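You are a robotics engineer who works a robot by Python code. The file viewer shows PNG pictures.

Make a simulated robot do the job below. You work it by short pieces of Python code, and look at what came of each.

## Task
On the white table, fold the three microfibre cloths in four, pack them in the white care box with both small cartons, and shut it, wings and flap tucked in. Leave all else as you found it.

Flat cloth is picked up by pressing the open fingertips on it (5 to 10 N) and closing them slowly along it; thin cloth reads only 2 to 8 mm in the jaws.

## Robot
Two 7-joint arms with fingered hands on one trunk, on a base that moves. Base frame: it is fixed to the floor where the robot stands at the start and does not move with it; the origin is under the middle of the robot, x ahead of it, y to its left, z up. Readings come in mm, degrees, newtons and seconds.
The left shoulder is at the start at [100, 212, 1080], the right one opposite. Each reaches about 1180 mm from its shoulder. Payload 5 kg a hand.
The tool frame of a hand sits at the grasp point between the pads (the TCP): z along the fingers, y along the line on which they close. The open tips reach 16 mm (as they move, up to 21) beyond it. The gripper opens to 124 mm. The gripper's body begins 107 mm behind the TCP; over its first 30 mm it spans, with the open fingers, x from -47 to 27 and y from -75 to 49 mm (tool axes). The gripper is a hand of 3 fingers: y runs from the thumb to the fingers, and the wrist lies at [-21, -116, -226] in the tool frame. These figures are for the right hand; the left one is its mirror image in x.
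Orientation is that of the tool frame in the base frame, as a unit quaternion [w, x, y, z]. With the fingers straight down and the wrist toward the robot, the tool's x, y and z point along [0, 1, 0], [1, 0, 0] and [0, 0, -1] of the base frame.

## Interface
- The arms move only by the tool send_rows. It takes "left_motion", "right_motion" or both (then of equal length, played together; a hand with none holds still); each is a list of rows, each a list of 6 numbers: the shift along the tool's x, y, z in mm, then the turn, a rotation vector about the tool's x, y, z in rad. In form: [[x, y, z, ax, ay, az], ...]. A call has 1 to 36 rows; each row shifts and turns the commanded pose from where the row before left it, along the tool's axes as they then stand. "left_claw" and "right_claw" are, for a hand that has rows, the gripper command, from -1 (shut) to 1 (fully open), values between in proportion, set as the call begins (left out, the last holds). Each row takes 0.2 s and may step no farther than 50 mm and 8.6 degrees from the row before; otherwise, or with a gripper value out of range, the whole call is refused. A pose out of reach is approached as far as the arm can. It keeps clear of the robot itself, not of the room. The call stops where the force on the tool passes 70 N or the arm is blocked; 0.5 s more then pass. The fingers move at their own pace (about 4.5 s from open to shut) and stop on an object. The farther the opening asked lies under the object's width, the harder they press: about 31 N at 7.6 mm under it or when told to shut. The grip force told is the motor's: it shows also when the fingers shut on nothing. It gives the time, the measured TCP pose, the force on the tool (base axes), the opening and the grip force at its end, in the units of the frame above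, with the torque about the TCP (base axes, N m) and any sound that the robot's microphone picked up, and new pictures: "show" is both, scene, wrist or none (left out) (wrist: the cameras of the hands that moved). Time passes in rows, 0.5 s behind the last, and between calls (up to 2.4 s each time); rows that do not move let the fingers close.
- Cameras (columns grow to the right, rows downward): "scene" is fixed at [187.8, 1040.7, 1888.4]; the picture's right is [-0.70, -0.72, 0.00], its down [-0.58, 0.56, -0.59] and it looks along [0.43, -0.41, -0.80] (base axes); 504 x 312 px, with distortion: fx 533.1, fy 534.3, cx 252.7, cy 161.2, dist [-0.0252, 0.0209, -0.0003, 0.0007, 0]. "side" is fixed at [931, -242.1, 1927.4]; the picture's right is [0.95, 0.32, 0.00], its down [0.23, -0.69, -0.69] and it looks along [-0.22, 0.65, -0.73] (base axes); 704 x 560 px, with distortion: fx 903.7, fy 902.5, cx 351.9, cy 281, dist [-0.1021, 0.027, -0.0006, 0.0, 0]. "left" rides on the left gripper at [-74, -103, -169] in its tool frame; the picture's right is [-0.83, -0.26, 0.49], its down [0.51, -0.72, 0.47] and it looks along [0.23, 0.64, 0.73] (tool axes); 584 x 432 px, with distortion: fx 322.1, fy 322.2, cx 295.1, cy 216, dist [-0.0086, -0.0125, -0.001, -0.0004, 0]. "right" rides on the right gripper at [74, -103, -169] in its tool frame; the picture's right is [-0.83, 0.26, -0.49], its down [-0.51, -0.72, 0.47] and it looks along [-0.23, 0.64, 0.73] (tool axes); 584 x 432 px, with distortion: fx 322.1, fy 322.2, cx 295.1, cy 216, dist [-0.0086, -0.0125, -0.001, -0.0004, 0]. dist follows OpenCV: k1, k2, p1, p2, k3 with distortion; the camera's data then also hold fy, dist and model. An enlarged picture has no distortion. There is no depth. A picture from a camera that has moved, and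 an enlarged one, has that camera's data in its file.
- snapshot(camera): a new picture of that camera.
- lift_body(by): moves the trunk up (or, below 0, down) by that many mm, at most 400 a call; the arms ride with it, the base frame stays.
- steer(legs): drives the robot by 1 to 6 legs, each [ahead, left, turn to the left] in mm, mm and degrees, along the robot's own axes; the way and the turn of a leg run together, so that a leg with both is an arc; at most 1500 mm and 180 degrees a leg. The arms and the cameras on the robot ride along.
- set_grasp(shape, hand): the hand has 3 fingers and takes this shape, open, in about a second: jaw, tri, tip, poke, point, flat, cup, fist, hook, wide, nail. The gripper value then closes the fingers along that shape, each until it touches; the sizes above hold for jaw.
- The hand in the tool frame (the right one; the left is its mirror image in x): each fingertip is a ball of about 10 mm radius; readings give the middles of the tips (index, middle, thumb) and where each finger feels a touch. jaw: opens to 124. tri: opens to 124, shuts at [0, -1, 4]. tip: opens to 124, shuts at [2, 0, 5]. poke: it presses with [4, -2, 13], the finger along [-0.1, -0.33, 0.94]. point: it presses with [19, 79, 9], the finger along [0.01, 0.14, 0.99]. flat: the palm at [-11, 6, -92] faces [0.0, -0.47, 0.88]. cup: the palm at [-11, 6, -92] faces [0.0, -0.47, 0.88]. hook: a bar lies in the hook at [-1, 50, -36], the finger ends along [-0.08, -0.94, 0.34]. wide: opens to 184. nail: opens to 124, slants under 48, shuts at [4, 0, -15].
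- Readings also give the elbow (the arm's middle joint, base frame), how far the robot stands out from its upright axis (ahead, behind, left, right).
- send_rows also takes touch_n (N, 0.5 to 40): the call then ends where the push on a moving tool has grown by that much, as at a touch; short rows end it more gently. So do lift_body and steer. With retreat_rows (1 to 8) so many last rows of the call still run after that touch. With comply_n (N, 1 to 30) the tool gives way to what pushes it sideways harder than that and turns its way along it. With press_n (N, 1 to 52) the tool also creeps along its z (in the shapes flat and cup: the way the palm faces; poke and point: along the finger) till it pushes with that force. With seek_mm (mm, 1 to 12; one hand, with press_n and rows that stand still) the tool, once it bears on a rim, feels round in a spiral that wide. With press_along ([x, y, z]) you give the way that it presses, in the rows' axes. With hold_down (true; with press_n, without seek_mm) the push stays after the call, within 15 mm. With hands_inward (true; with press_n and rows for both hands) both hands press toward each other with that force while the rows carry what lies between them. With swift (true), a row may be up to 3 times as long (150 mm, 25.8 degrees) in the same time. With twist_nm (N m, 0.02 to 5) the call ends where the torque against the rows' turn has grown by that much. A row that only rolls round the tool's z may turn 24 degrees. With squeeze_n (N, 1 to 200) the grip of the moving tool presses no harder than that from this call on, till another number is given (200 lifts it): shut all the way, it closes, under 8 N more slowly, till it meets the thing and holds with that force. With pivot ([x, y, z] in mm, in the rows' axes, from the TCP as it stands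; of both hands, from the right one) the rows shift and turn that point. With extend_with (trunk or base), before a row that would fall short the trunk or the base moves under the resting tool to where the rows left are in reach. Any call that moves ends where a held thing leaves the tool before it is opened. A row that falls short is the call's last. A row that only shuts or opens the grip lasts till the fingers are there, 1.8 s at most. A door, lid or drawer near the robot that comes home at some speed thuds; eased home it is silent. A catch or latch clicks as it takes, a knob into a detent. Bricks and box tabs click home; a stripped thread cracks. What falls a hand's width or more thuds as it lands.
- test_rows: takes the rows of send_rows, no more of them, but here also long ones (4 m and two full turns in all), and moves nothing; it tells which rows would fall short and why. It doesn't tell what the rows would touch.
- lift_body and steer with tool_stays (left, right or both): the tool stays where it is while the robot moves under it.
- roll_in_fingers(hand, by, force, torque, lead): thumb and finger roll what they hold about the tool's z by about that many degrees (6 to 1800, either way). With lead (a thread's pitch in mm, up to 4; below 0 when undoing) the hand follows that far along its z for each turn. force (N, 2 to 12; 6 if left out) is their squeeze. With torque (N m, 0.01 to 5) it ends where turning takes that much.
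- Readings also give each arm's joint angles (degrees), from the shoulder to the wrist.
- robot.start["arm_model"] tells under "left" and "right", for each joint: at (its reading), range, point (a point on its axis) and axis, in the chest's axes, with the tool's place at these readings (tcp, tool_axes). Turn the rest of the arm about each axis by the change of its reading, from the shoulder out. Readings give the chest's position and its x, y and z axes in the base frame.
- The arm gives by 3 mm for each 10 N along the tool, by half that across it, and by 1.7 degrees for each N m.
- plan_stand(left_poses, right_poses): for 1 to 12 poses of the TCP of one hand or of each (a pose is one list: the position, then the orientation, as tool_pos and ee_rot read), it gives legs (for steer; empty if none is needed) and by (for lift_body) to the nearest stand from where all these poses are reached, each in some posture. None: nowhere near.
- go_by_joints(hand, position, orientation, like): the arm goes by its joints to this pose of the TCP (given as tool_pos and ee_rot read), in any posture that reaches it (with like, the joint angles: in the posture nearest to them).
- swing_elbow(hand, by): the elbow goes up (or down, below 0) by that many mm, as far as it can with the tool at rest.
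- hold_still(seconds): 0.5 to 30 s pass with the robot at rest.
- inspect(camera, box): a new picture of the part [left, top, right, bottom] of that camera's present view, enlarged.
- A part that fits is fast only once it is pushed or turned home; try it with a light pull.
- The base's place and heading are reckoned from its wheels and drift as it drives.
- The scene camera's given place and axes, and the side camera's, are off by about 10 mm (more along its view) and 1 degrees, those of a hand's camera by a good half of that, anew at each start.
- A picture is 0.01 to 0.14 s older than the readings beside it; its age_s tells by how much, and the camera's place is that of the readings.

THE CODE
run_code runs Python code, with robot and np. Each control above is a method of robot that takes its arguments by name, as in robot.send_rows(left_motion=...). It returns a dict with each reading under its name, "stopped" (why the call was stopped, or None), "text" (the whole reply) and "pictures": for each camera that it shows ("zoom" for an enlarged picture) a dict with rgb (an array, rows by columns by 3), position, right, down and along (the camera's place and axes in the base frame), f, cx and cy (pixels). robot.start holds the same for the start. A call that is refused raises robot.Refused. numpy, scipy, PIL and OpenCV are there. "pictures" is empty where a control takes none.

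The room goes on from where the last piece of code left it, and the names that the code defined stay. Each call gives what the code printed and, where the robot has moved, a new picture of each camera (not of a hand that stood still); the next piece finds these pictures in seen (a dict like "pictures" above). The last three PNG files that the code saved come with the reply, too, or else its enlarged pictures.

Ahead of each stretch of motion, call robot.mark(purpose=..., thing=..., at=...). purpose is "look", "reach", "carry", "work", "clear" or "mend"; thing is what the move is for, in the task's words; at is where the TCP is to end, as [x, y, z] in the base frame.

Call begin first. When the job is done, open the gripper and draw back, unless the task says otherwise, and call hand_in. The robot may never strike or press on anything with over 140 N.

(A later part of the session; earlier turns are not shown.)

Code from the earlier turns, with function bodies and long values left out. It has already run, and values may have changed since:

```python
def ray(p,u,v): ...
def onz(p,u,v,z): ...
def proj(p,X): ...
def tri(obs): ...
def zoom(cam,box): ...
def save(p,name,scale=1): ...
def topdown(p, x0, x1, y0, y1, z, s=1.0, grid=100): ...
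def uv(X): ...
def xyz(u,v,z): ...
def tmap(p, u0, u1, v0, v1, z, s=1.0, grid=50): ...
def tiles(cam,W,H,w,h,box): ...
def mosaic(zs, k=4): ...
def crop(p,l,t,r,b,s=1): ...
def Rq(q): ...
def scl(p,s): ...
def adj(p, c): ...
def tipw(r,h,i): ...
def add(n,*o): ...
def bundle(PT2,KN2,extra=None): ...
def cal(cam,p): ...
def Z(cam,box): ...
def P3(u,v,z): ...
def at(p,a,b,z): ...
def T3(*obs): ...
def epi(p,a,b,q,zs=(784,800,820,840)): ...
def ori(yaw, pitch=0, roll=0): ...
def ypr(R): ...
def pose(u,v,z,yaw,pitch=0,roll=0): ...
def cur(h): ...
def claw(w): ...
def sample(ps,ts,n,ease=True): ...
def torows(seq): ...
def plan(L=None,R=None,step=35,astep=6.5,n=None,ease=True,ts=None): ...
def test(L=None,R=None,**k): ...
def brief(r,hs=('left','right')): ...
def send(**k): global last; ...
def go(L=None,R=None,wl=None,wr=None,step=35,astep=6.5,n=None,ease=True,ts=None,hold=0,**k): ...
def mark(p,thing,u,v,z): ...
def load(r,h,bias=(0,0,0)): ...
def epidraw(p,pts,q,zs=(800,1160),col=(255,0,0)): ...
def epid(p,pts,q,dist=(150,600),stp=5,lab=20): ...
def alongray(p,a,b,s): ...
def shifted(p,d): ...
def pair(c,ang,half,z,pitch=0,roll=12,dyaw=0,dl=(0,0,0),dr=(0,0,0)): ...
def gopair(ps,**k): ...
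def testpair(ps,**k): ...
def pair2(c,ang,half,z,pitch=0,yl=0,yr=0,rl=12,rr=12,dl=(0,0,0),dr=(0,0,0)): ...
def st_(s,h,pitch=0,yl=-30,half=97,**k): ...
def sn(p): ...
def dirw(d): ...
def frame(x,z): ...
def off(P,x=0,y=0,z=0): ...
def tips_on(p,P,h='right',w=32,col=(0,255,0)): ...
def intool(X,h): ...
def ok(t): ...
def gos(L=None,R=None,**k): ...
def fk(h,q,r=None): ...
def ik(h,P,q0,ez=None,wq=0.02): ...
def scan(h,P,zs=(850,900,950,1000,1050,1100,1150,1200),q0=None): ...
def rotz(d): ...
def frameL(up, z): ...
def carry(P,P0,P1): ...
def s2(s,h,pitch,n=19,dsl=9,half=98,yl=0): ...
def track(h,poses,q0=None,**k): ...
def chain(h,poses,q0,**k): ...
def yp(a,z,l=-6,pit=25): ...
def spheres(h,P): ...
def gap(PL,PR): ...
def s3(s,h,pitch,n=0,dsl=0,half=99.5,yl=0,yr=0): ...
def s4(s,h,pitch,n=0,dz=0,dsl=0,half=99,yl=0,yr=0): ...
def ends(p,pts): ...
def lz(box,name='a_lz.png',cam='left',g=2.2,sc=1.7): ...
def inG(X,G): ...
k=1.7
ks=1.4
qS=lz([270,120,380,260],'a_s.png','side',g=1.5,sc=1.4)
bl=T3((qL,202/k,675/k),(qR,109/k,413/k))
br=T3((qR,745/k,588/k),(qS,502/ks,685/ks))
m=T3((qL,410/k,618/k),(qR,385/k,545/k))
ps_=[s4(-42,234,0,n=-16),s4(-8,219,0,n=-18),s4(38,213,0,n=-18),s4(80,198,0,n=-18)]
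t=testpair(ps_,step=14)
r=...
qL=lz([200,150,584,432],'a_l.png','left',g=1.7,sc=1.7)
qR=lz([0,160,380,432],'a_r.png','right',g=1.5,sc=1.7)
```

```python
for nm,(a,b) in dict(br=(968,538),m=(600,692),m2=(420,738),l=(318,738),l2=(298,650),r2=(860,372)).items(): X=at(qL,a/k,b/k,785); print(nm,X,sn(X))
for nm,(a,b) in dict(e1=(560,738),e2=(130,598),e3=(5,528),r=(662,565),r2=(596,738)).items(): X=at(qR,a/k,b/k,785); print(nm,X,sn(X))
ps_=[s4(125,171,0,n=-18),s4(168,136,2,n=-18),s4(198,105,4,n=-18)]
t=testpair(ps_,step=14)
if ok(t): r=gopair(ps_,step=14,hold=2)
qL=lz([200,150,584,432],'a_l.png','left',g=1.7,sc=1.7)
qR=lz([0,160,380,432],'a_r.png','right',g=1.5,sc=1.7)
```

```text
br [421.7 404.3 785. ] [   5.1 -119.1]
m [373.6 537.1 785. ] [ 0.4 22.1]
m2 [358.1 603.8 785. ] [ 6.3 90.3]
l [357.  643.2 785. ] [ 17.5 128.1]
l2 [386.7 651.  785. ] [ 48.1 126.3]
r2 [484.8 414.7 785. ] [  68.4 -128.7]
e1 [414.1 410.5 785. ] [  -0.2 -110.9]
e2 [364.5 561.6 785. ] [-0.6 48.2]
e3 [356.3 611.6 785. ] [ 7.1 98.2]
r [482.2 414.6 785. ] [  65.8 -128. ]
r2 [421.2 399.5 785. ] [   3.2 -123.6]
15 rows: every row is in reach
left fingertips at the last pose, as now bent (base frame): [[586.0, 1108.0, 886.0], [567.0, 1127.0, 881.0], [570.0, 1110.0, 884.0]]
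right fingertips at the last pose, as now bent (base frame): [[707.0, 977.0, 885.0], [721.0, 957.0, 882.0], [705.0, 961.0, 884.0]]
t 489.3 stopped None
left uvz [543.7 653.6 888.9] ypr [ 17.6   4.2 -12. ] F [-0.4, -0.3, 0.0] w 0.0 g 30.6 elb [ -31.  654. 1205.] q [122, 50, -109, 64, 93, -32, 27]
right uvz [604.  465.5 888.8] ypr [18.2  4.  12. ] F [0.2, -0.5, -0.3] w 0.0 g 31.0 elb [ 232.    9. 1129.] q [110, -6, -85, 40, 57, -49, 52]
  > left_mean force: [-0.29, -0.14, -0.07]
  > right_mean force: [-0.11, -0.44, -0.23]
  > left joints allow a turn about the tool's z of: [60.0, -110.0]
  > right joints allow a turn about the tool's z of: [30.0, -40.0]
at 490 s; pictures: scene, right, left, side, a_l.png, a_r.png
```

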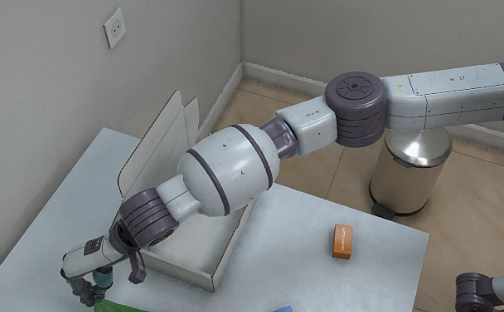

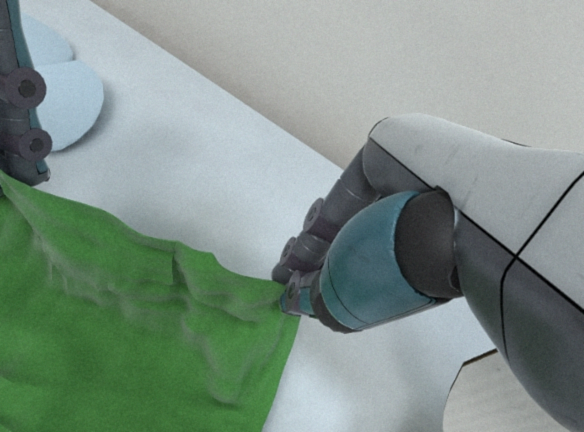

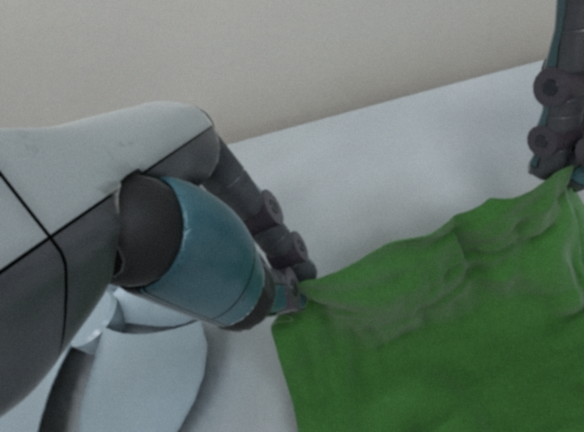

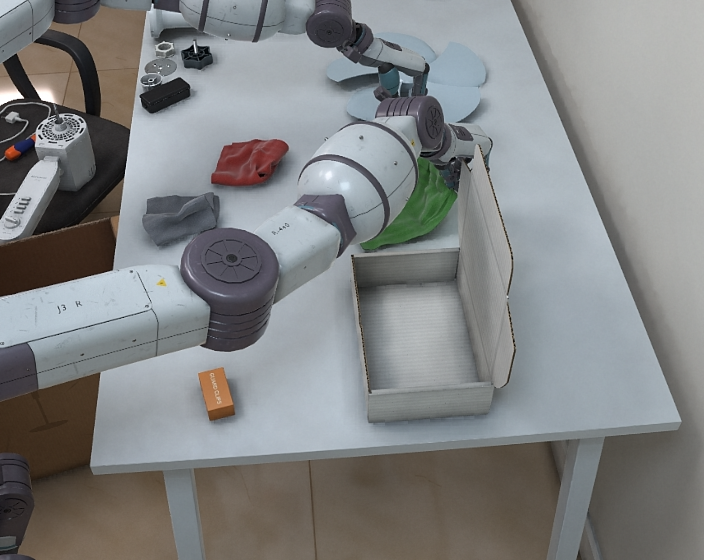

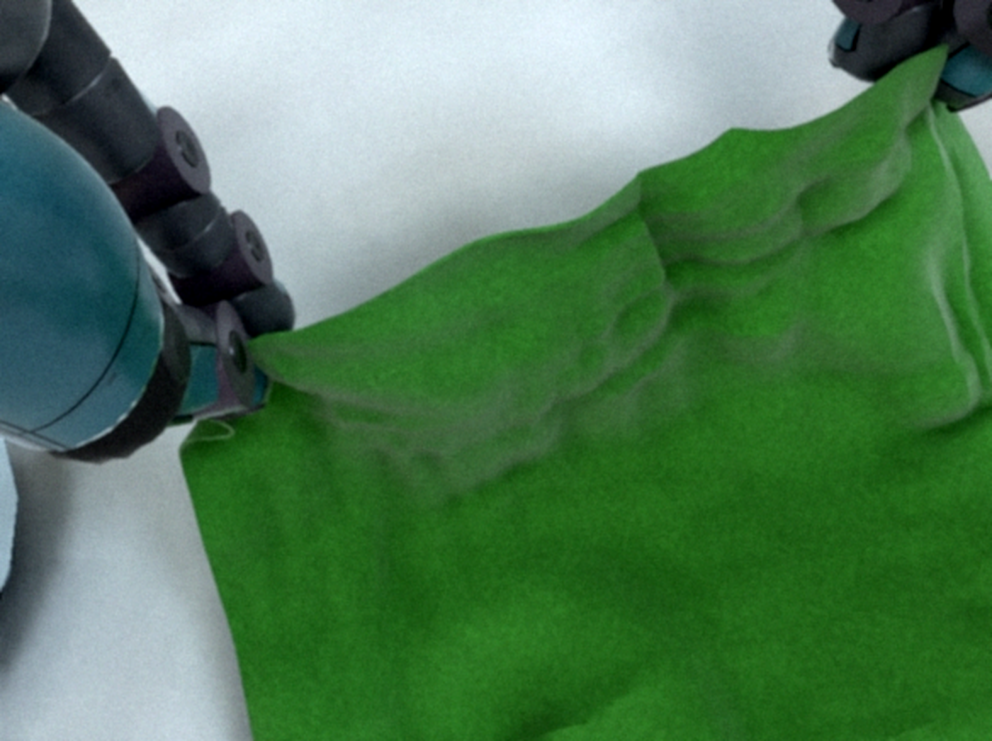

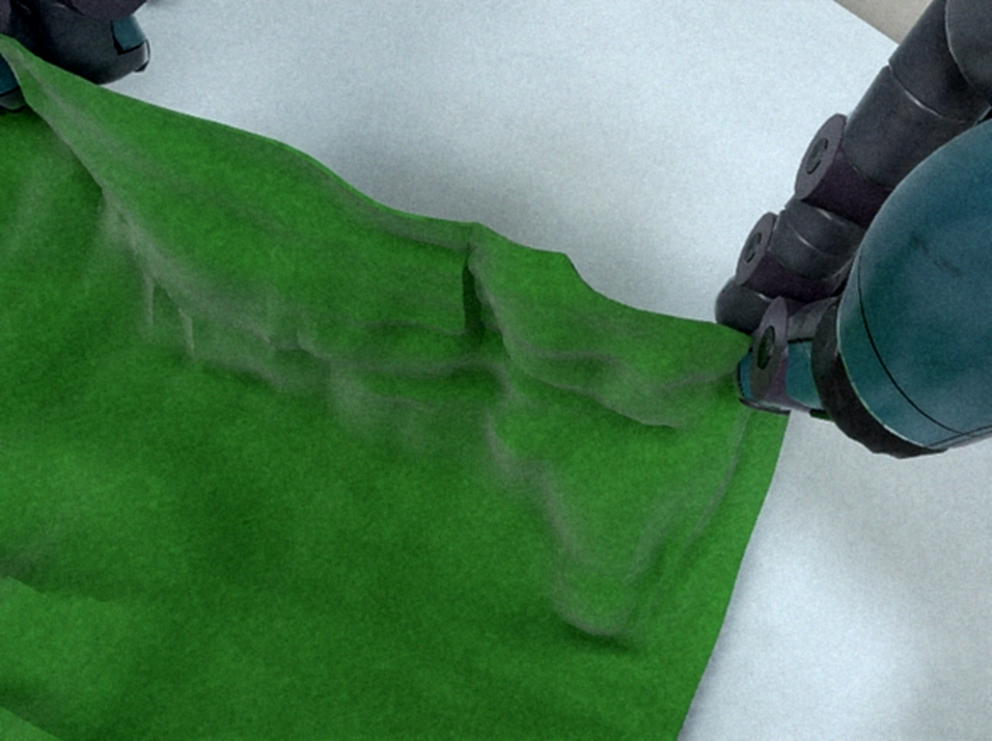

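```python
ps_=[s4(165,103,9,n=-15),s4(130,95,16,n=-11),s4(102,78,22,n=-8)]
t=testpair(ps_,step=14)
if ok(t): r=gopair(ps_,step=14,hold=2)
pL=cal('left',robot.snapshot(camera='left')['pictures']['left']); pR=cal('right',robot.snapshot(camera='right')['pictures']['right'])
save(pL,'a_l.png',1.7); save(pR,'a_r.png',1.7)
qS=lz([330,130,470,270],'a_s.png','side',g=1.5,sc=1.4)
```

```text
10 rows: every row is in reach
left fingertips at the last pose, as now bent (base frame): [[508.0, 1052.0, 861.0], [491.0, 1072.0, 855.0], [493.0, 1054.0, 855.0]]
right fingertips at the last pose, as now bent (base frame): [[630.0, 921.0, 860.0], [644.0, 902.0, 856.0], [628.0, 906.0, 856.0]]
t 492.0 stopped None
left uvz [449.2 633.3 862.4] ypr [ 18.4  21.6 -12.3] F [-0.5, -0.4, -0.2] w 0.0 g 30.7 elb [-164.  711. 1163.] q [111, 68, -100, 92, 30, -23, 78]
right uvz [510.  445.8 861.7] ypr [17.9 21.8 11.9] F [0.2, -0.4, -0.1] w 0.0 g 31.0 elb [ 253. -103. 1082.] q [105, 8, -92, 77, 19, -54, 89]
  > left_mean force: [-0.43, -0.4, 0.04]
  > right_mean force: [0.04, -0.42, -0.04]
  > left joints allow a turn about the tool's z of: [360.0, -150.0]
  > right joints allow a turn about the tool's z of: [110.0, -130.0]
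at 492 s; pictures: scene, right, left, side, a_l.png, a_r.png, a_s.png
```

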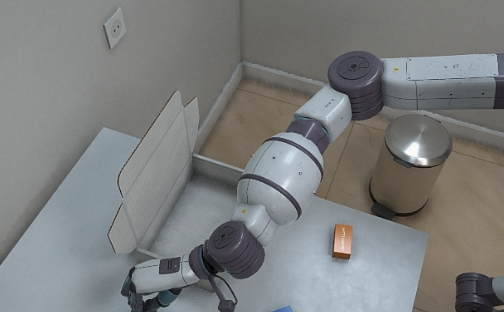

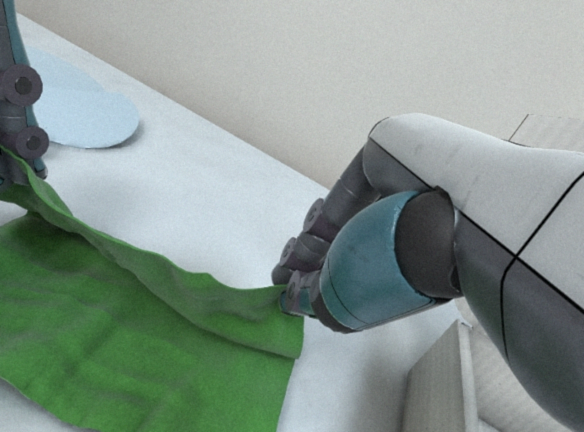

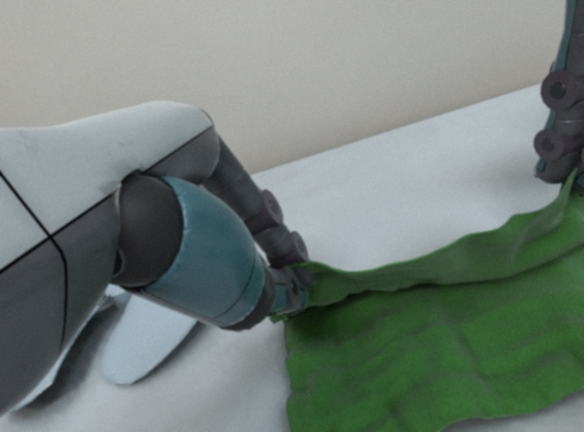

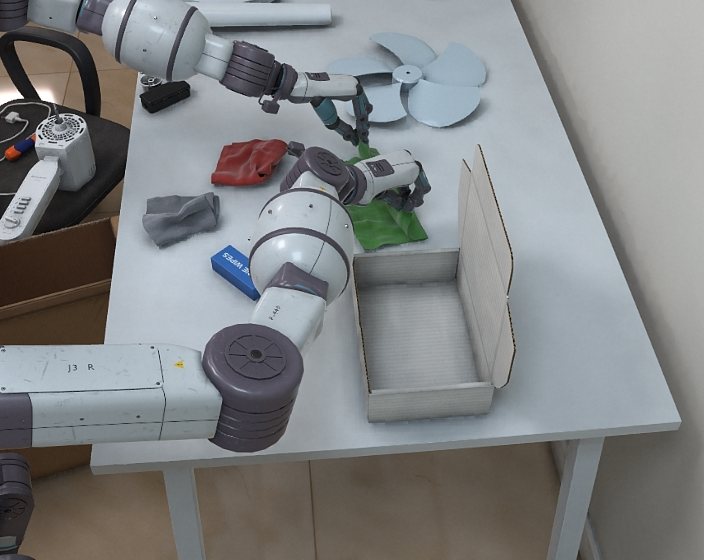

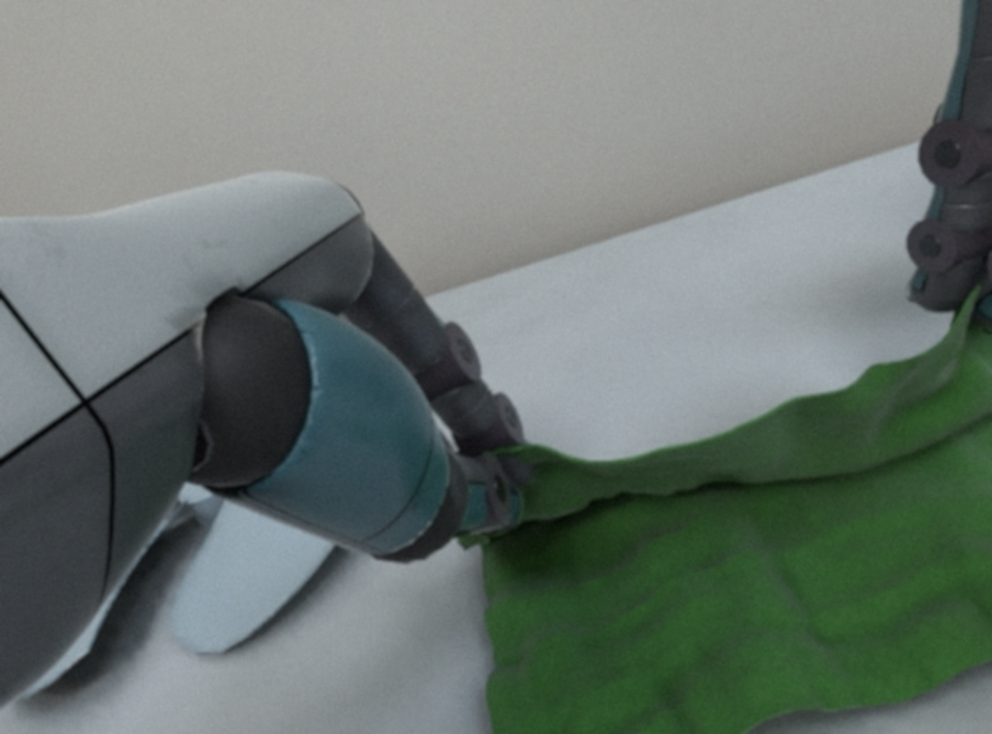

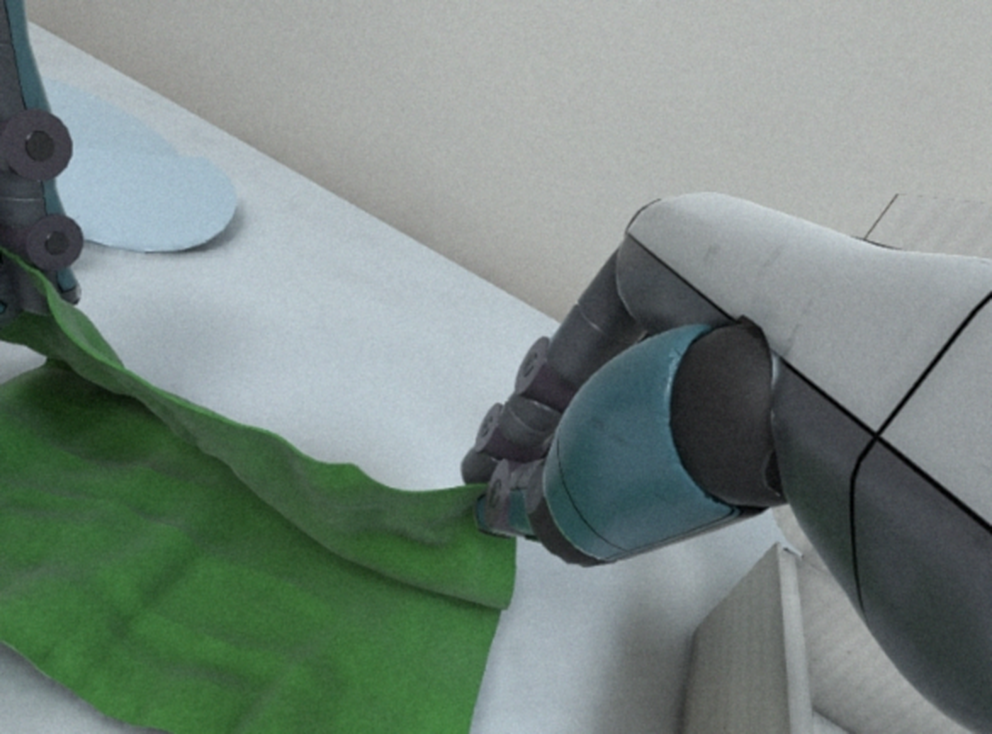

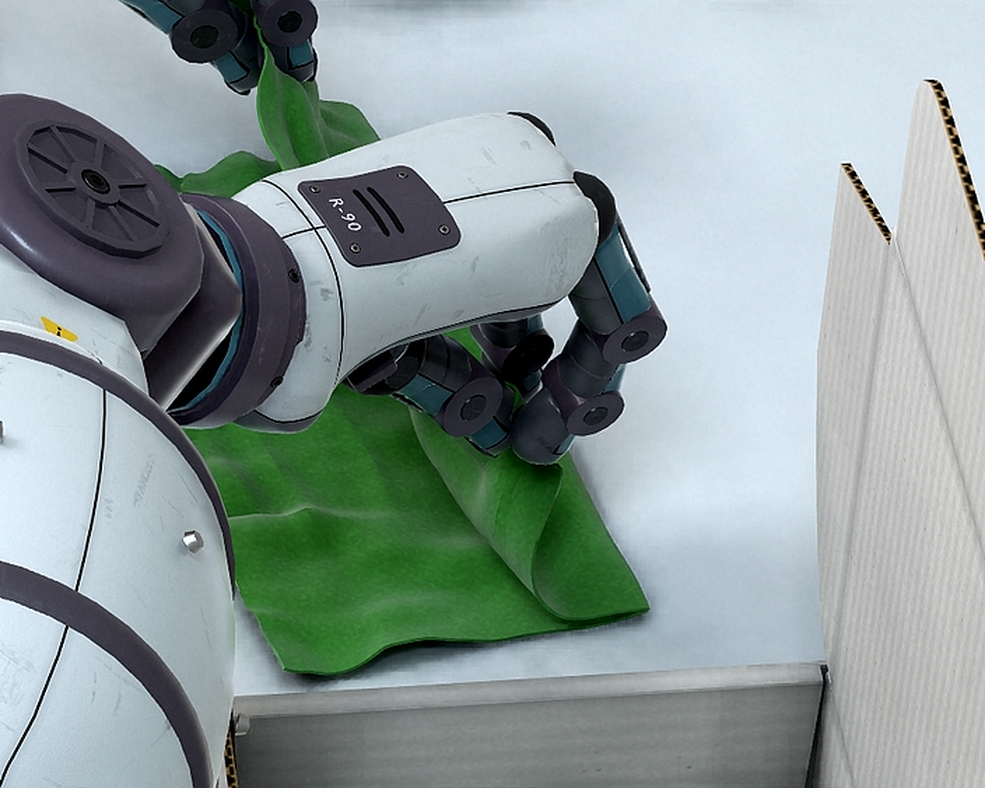

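```python
for nm,(a,b,z) in dict(br=(283,670,785),crease=(649,608,788),turn=(560,618,792),e=(240,590,785)).items(): X=at(qS,a/ks,b/ks,z); print('S',nm,X,sn(X))
for nm,(a,b) in dict(l1=(487,560),l2=(490,650),l3=(490,730),e1=(750,730),e2=(870,706),e3=(985,662)).items(): X=at(pL,a/k,b/k,785); print('L',nm,X,sn(X))
for nm,(a,b) in dict(e1=(5,643),e2=(100,712),e3=(160,732),r=(472,730),r2=(500,615),l=(48,362),l2=(3,385)).items(): X=at(pR,a/k,b/k,785); print('R',nm,X,sn(X))
print(sn(uv(cur('left')[0])),sn(uv(cur('right')[0])))
qS2=lz([310,130,400,200],'a_s2.png','side',g=1.5,sc=1.4)
```

```text
S br [439.  409.5 785. ] [  23.2 -119.5]
S crease [558.3 424.5 788. ] [ 141.3 -142.1]
S turn [528.4 418.3 792. ] [ 111.  -138.7]
S e [428.7 447.1 785. ] [ 25.  -80.6]
L l1 [480.3 673.7 785. ] [144.1 119. ]
L l2 [432.8 662.6 785. ] [ 95.5 123.1]
L l3 [401.1 656.3 785. ] [ 63.4 126.9]
L e1 [400.1 563.8 785. ] [33.9 39.3]
L e2 [406.  527.5 785. ] [28.3  2.9]
L e3 [417.1 492.  785. ] [ 27.8 -34.3]
R e1 [404.4 552.  785. ] [34.4 26.7]
R e2 [407.6 513.7 785. ] [ 25.6 -10.7]
R e3 [413.6 496.  785. ] [ 25.8 -29.4]
R r [473.  412.9 785. ] [  56.6 -126.8]
R r2 [523.4 423.9 785. ] [ 107.9 -132. ]
R l [492.6 671.3 785. ] [155.1 112.9]
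R l2 [469.6 665.1 785. ] [131.3 114.1]
[102.1  90.2] [ 102. -107.]
at 492 s; pictures: a_s2.png
```

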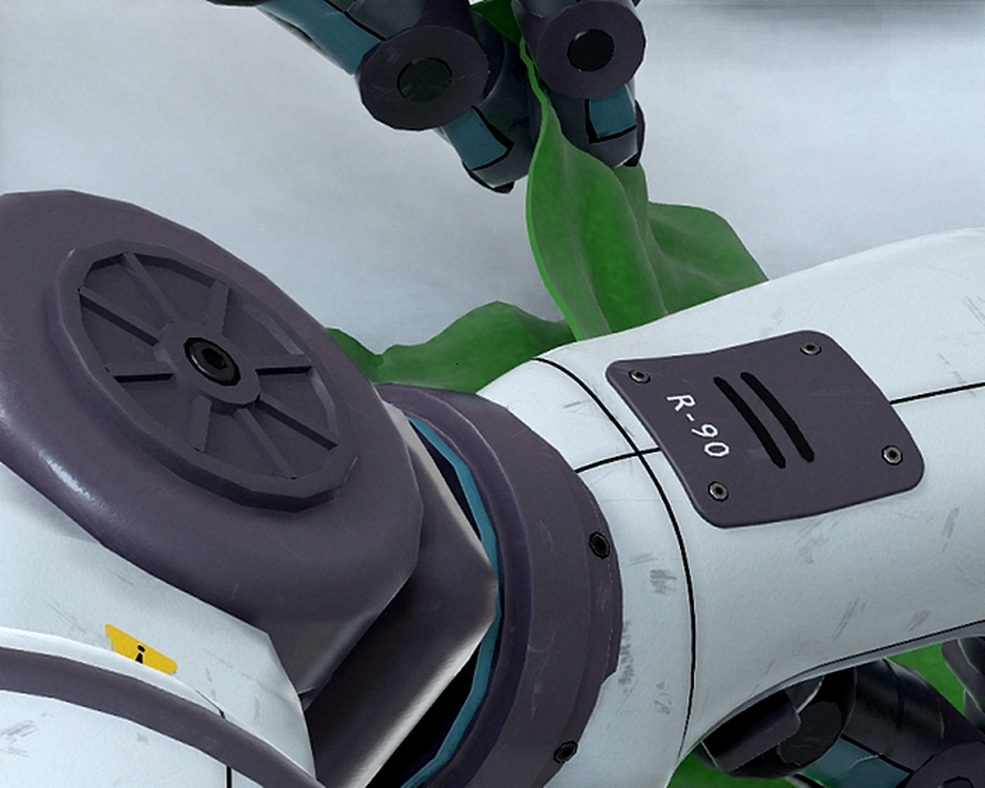

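```python
ps_=[s4(72,52,29,n=-3,dsl=11,half=101,yl=-3,yr=-3),s4(51,26,35,n=-1,dsl=20,half=102.5,yl=-5,yr=-5)]
t=testpair(ps_,step=12)
if ok(t):
    r=gopair(ps_,step=12,hold=1)
    print(r['left_fingertips'],r['right_fingertips'])
    qS=lz([310,130,470,270],'a_s.png','side',g=1.5,sc=1.4)
    pL=cal('left',robot.snapshot(camera='left')['pictures']['left']); pR=cal('right',robot.snapshot(camera='right')['pictures']['right'])
    save(pL,'a_l.png',1.7); save(pR,'a_r.png',1.7)
```

```text
8 rows: every row is in reach
left fingertips at the last pose, as now bent (base frame): [[477.0, 1039.0, 809.0], [463.0, 1061.0, 804.0], [464.0, 1044.0, 802.0]]
right fingertips at the last pose, as now bent (base frame): [[590.0, 889.0, 810.0], [605.0, 870.0, 806.0], [589.0, 876.0, 803.0]]
t 494.5 stopped None
left uvz [416.3 634.9 808.9] ypr [ 12.9  35.3 -11.9] F [-0.5, -0.3, -0.3] w 0.0 g 30.9 elb [-224.  706. 1073.] q [75, 69, -68, 93, -23, -15, 111]
right uvz [461.  433.3 809.4] ypr [13.1 34.9 12.1] F [0.2, -0.2, 0.3] w 0.0 g 30.8 elb [ 231. -113. 1016.] q [97, 8, -96, 84, -8, -65, 104]
  > left joints allow a turn about the tool's z of: [290.0, -170.0]
  > right joints allow a turn about the tool's z of: [130.0, -360.0]
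[[-8.6, 3.2, 4.9], [17.6, 2.2, 4.4], [3.1, -7.5, 3.8]] [[7.9, 6.2, 6.1], [-16.2, 4.0, 3.9], [-2.1, -4.8, 4.5]]
at 495 s; pictures: scene, right, left, side, a_s.png, a_l.png, a_r.png
```

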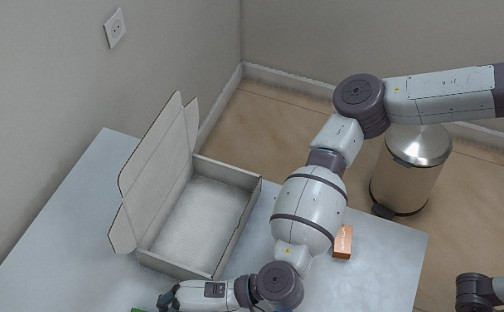

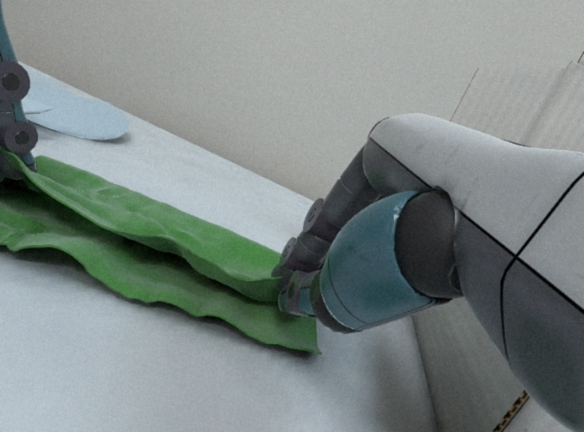

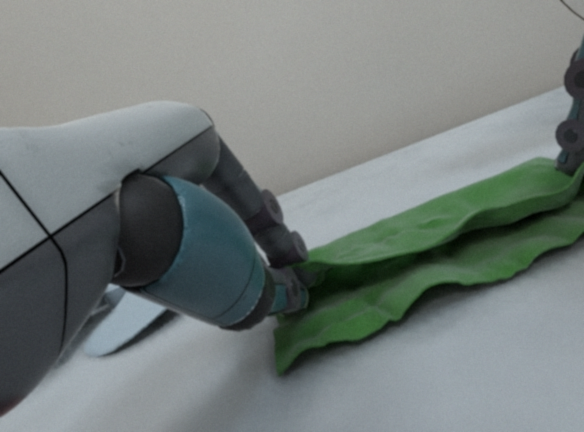

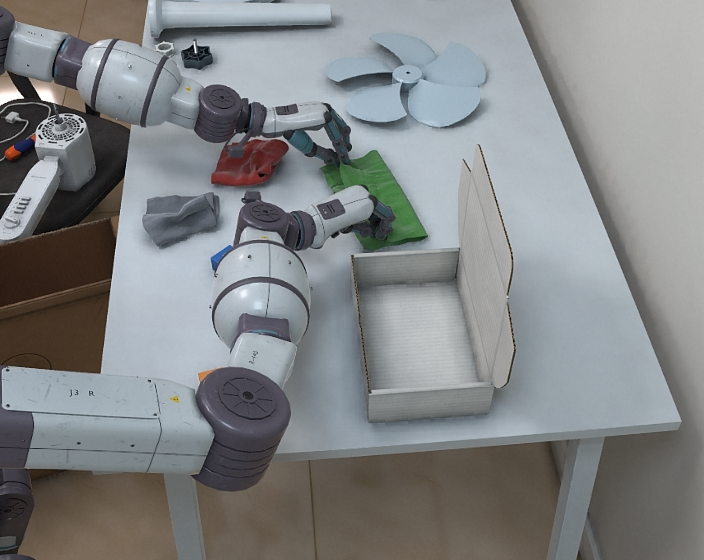

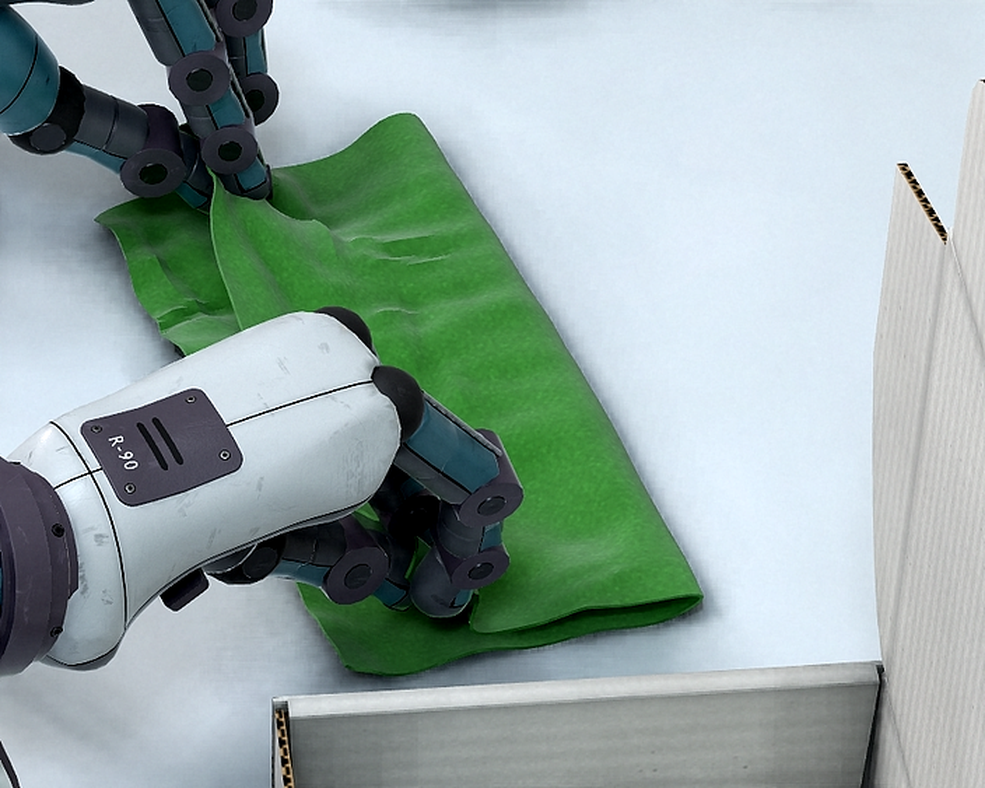

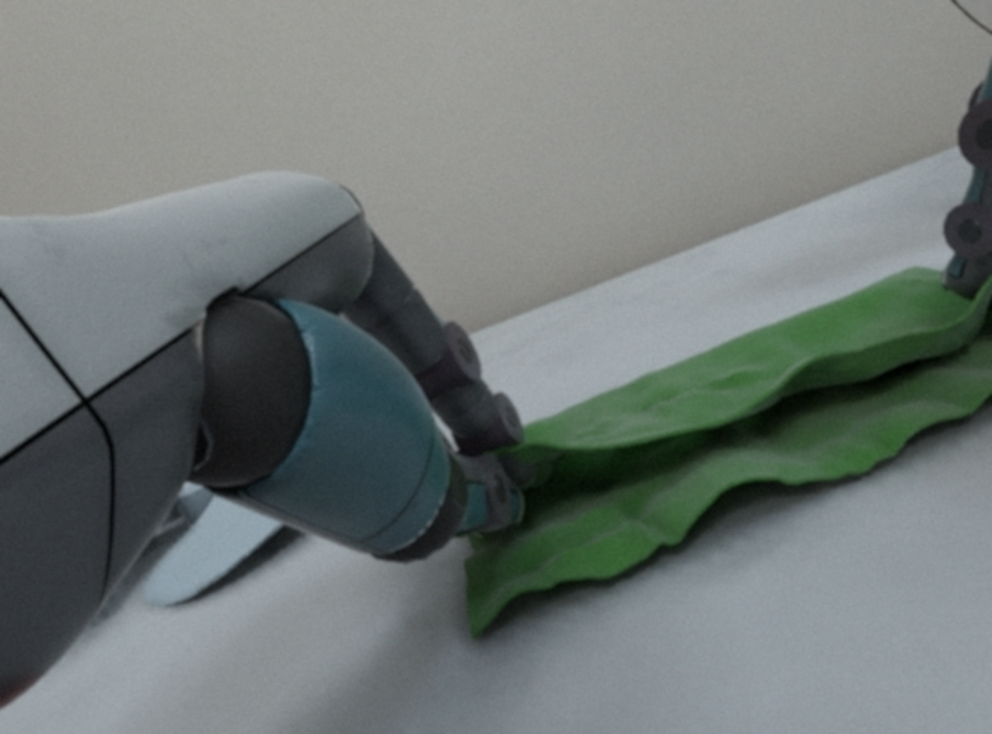

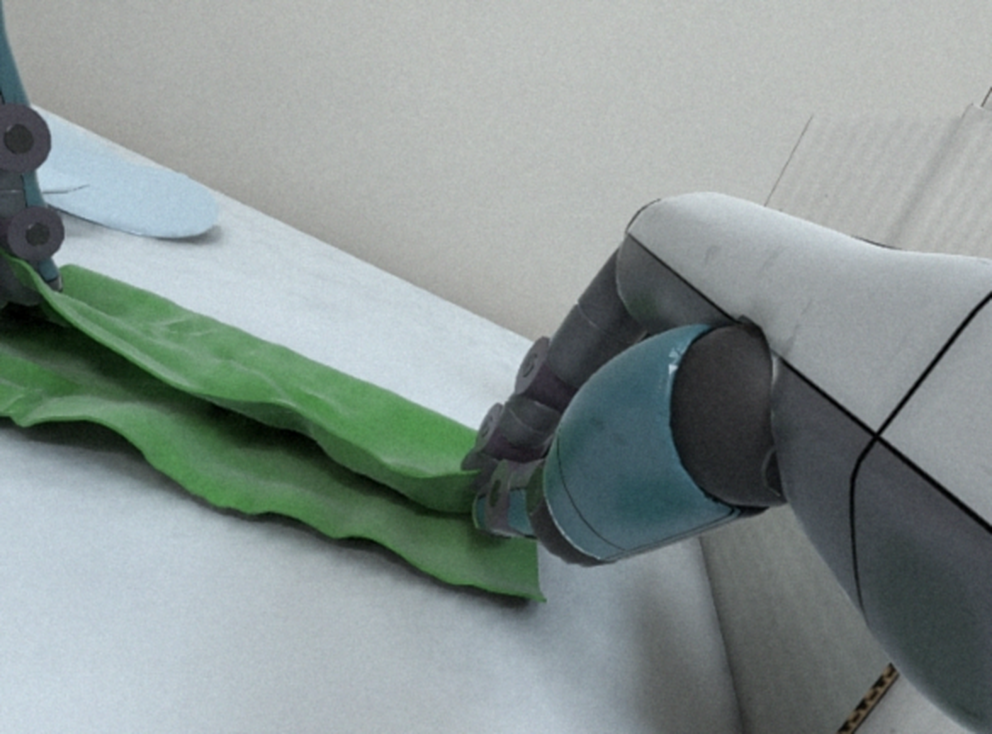

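```python
for nm,(a,b,z) in dict(bl=(95,220,786),br=(352,672,785),crl=(410,113,795),crr=(703,597,792),turn=(472,625,795),edge_mid=(240,325,808)).items(): X=at(qS,a/ks,b/ks,z); print('S',nm,X,sn(X))
X=at(pL,474/k,637/k,782); print('L bl',X,sn(X)); X=at(pR,545/k,601/k,783); print('R br',X,sn(X))
print(sn(uv(cur('left')[0])),sn(uv(cur('right')[0])))
```

```text
S bl [376.  635.7 786. ] [ 33.2 115.1]
S br [442.9 408.3 785. ] [  26.6 -121.9]
S crl [489.8 673.8 795. ] [153.2 116.1]
S crr [557.5 425.5 792. ] [ 140.8 -140.9]
S turn [481.8 416.1 795. ] [  66.  -126.5]
S edge_mid [419.4 551.2 808. ] [48.3 21.4]
L bl [373.6 642.9 782. ] [ 33.1 122.7]
R br [445.5 405.8 783. ] [  28.2 -125.1]
[ 71.3 101.9] [  51.5 -103.7]
at 495 s; pictures: none, as the robot has not moved
```

```python
mark('clear','green cloth',*uv(s4(18,80,27,n=-1)[1][0]))
r=gopair([s4(50,34,35,n=-1,dsl=14,half=102.5,yl=-5,yr=-5)],wl=24,wr=24,n=4,hold=1)
ps_=[s4(34,42,33,n=-1,dsl=12,half=104,yl=-5,yr=-5),s4(12,84,26,n=-1,dsl=12,half=108,yl=-5,yr=-3)]
t=testpair(ps_,step=14)
if ok(t): r=gopair(ps_,step=14,hold=2)
qS=lz([310,130,470,270],'a_s.png','side',g=1.5,sc=1.4)
pL=cal('left',robot.snapshot(camera='left')['pictures']['left']); pR=cal('right',robot.snapshot(camera='right')['pictures']['right'])
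save(pL,'a_l.png',1.7); save(pR,'a_r.png',1.7)
```

```text
t 495.7 stopped None
left uvz [410.1 632.5 818.9] ypr [ 13.1  34.9 -12. ] F [-0.9, 0.0, -0.4] w 25.2 g 0.0 elb [-229.  711. 1084.] q [77, 71, -70, 95, -20, -16, 110]
right uvz [460.  433.  818.2] ypr [13.1 35.1 12.1] F [0.1, -0.3, 0.3] w 26.1 g 0.0 elb [ 233. -116. 1019.] q [97, 9, -95, 85, -7, -65, 104]
  > left joints allow a turn about the tool's z of: [300.0, -170.0]
  > right joints allow a turn about the tool's z of: [130.0, -220.0]
7 rows: every row is in reach
left fingertips at the last pose, as now bent (base frame): [[451.0, 1020.0, 875.0], [438.0, 1041.0, 870.0], [414.0, 1003.0, 854.0]]
right fingertips at the last pose, as now bent (base frame): [[573.0, 868.0, 875.0], [590.0, 851.0, 870.0], [548.0, 836.0, 855.0]]
t 497.8 stopped None
left uvz [369.5 624.7 867.7] ypr [ 12.9  26.3 -11.9] F [-0.5, -0.2, -0.2] w 25.2 g 0.2 elb [-250.  725. 1157.] q [100, 78, -91, 103, 17, -18, 83]
right uvz [424.2 416.1 867.6] ypr [14.8 26.2 12. ] F [0.3, -0.3, 0.0] w 26.1 g 0.0 elb [ 249. -141. 1056.] q [102, 12, -92, 94, 8, -69, 97]
  > left_mean force: [-0.63, -0.34, -0.04]
  > right_mean force: [0.21, -0.42, -0.13]
  > left joints allow a turn about the tool's z of: [320.0, -150.0]
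  > right joints allow a turn about the tool's z of: [110.0, -220.0]
at 498 s; pictures: scene, right, left, side, a_s.png, a_l.png, a_r.png
```

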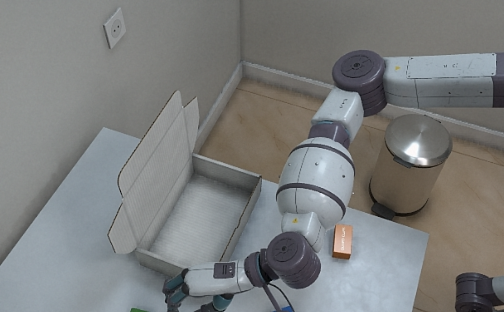

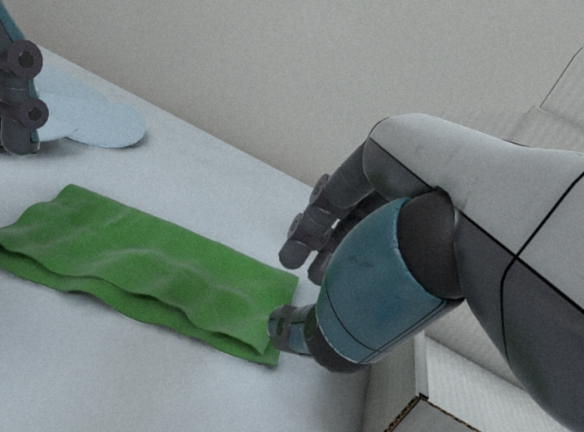

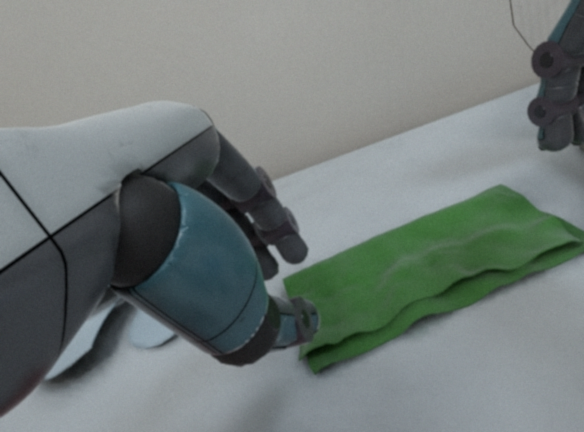

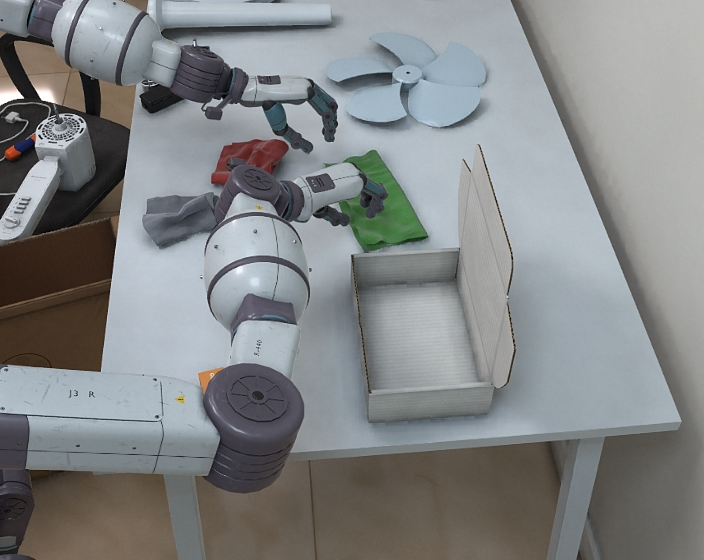

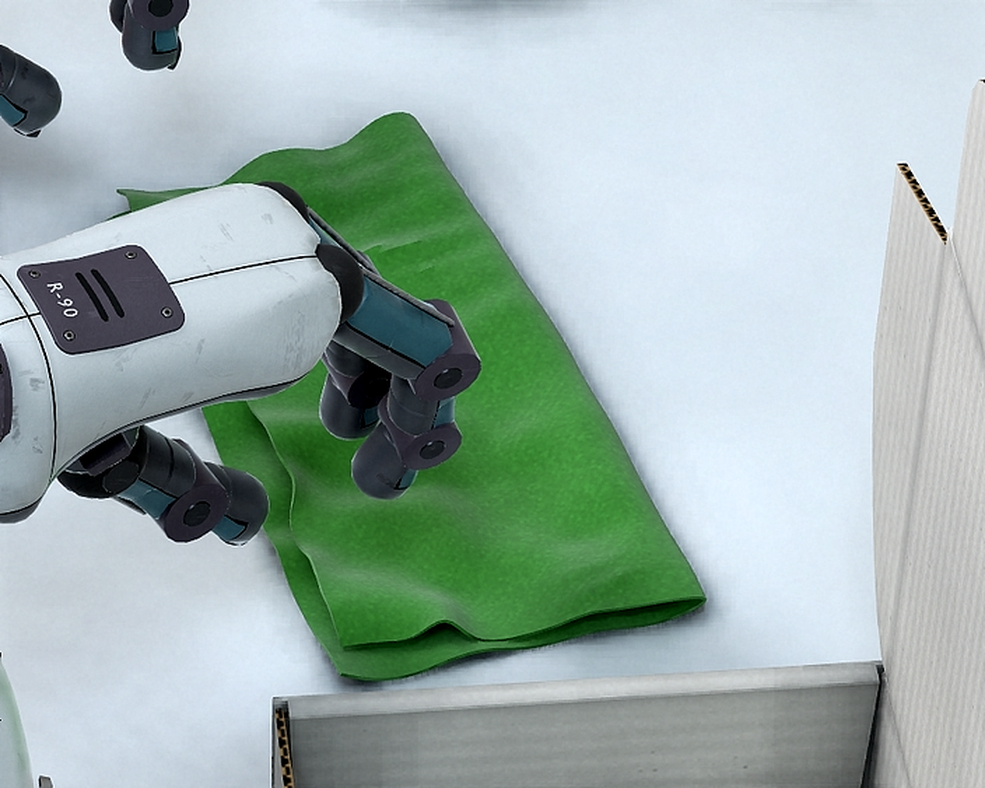

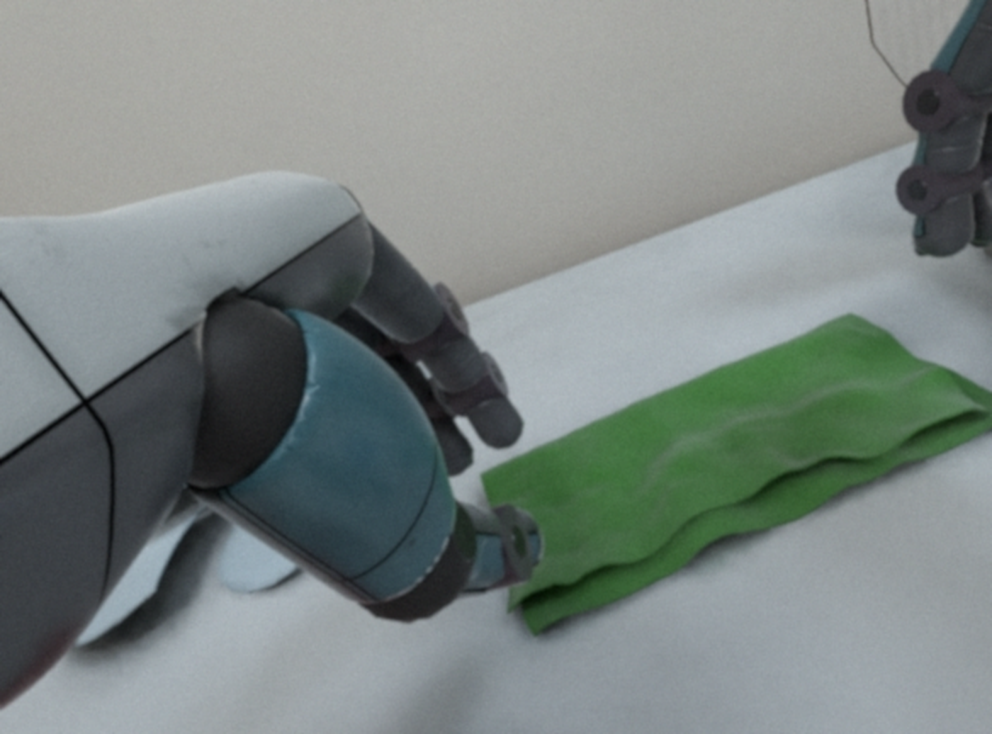

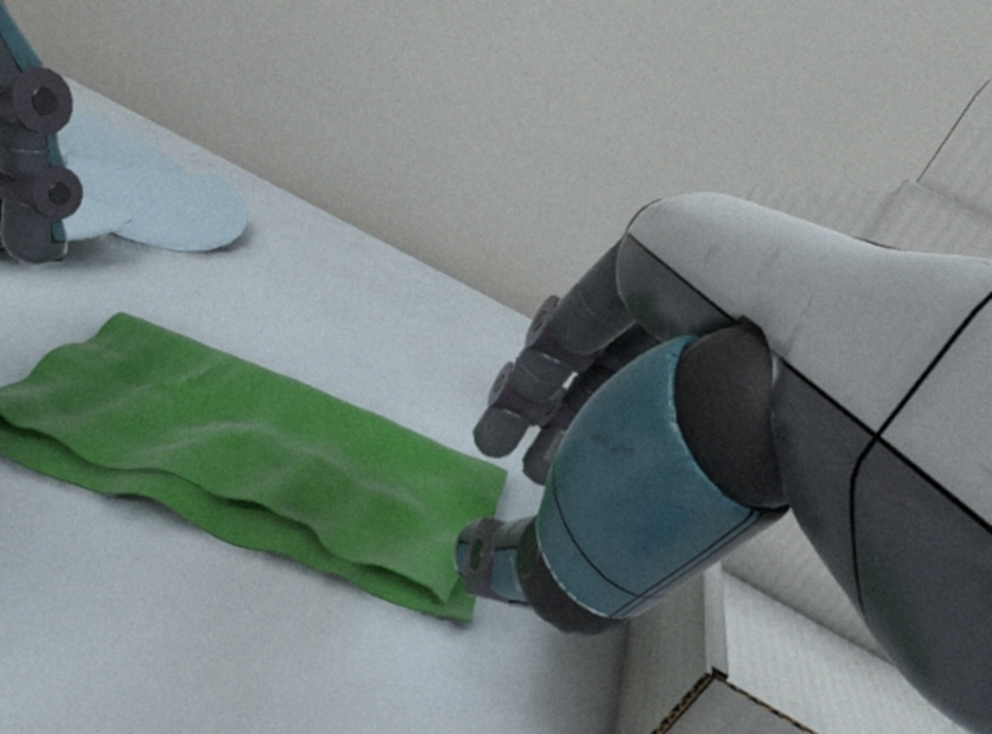

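```python
mark('reach','green cloth',463,545,795)
r=gos(L=[pose(420,590,885,-30,12,-6),pose(463,545,835,-74.5,-0.5,0)],R=[pose(310,290,915,14,15,6),pose(185,110,905,13,0,0)],wl=64,wr=60,step=32,hold=1)
qS=lz([310,130,470,270],'a_s.png','side',g=1.5,sc=1.4)
im=tips_on(qS,cur('left'),'left',64,col=(255,0,0)); save(im,'a_s.png',1.4)
pL=cal('left',robot.snapshot(camera='left')['pictures']['left']); save(pL,'a_l.png',1.7)
```

```text
18 rows: every row is in reach
left fingertips at the last pose, as now bent (base frame): [[553.0, 958.0, 830.0], [572.0, 974.0, 830.0], [531.0, 998.0, 831.0]]
right fingertips at the last pose, as now bent (base frame): [[481.0, 491.0, 901.0], [496.0, 471.0, 901.0], [451.0, 457.0, 903.0]]
t 502.3 stopped None
left uvz [462.1 544.9 835.1] ypr [-74.5  -0.6  -0.3] F [0.2, 0.2, -0.2] w 61.5 g 0.1 elb [  23.  611. 1155.] q [113, 42, -98, 51, 131, -72, -86]
right uvz [185.6 109.5 906. ] ypr [12.8  0.2  0.1] F [0.1, -0.5, -0.5] w 58.6 g 0.1 elb [ 221. -355. 1097.] q [104, 38, -87, 142, 40, -101, 95]
  > left joints allow a turn about the tool's z of: [40.0, -60.0]
  > right joints allow a turn about the tool's z of: [60.0, -270.0]
at 502 s; pictures: scene, right, left, side, a_s.png, a_l.png
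```

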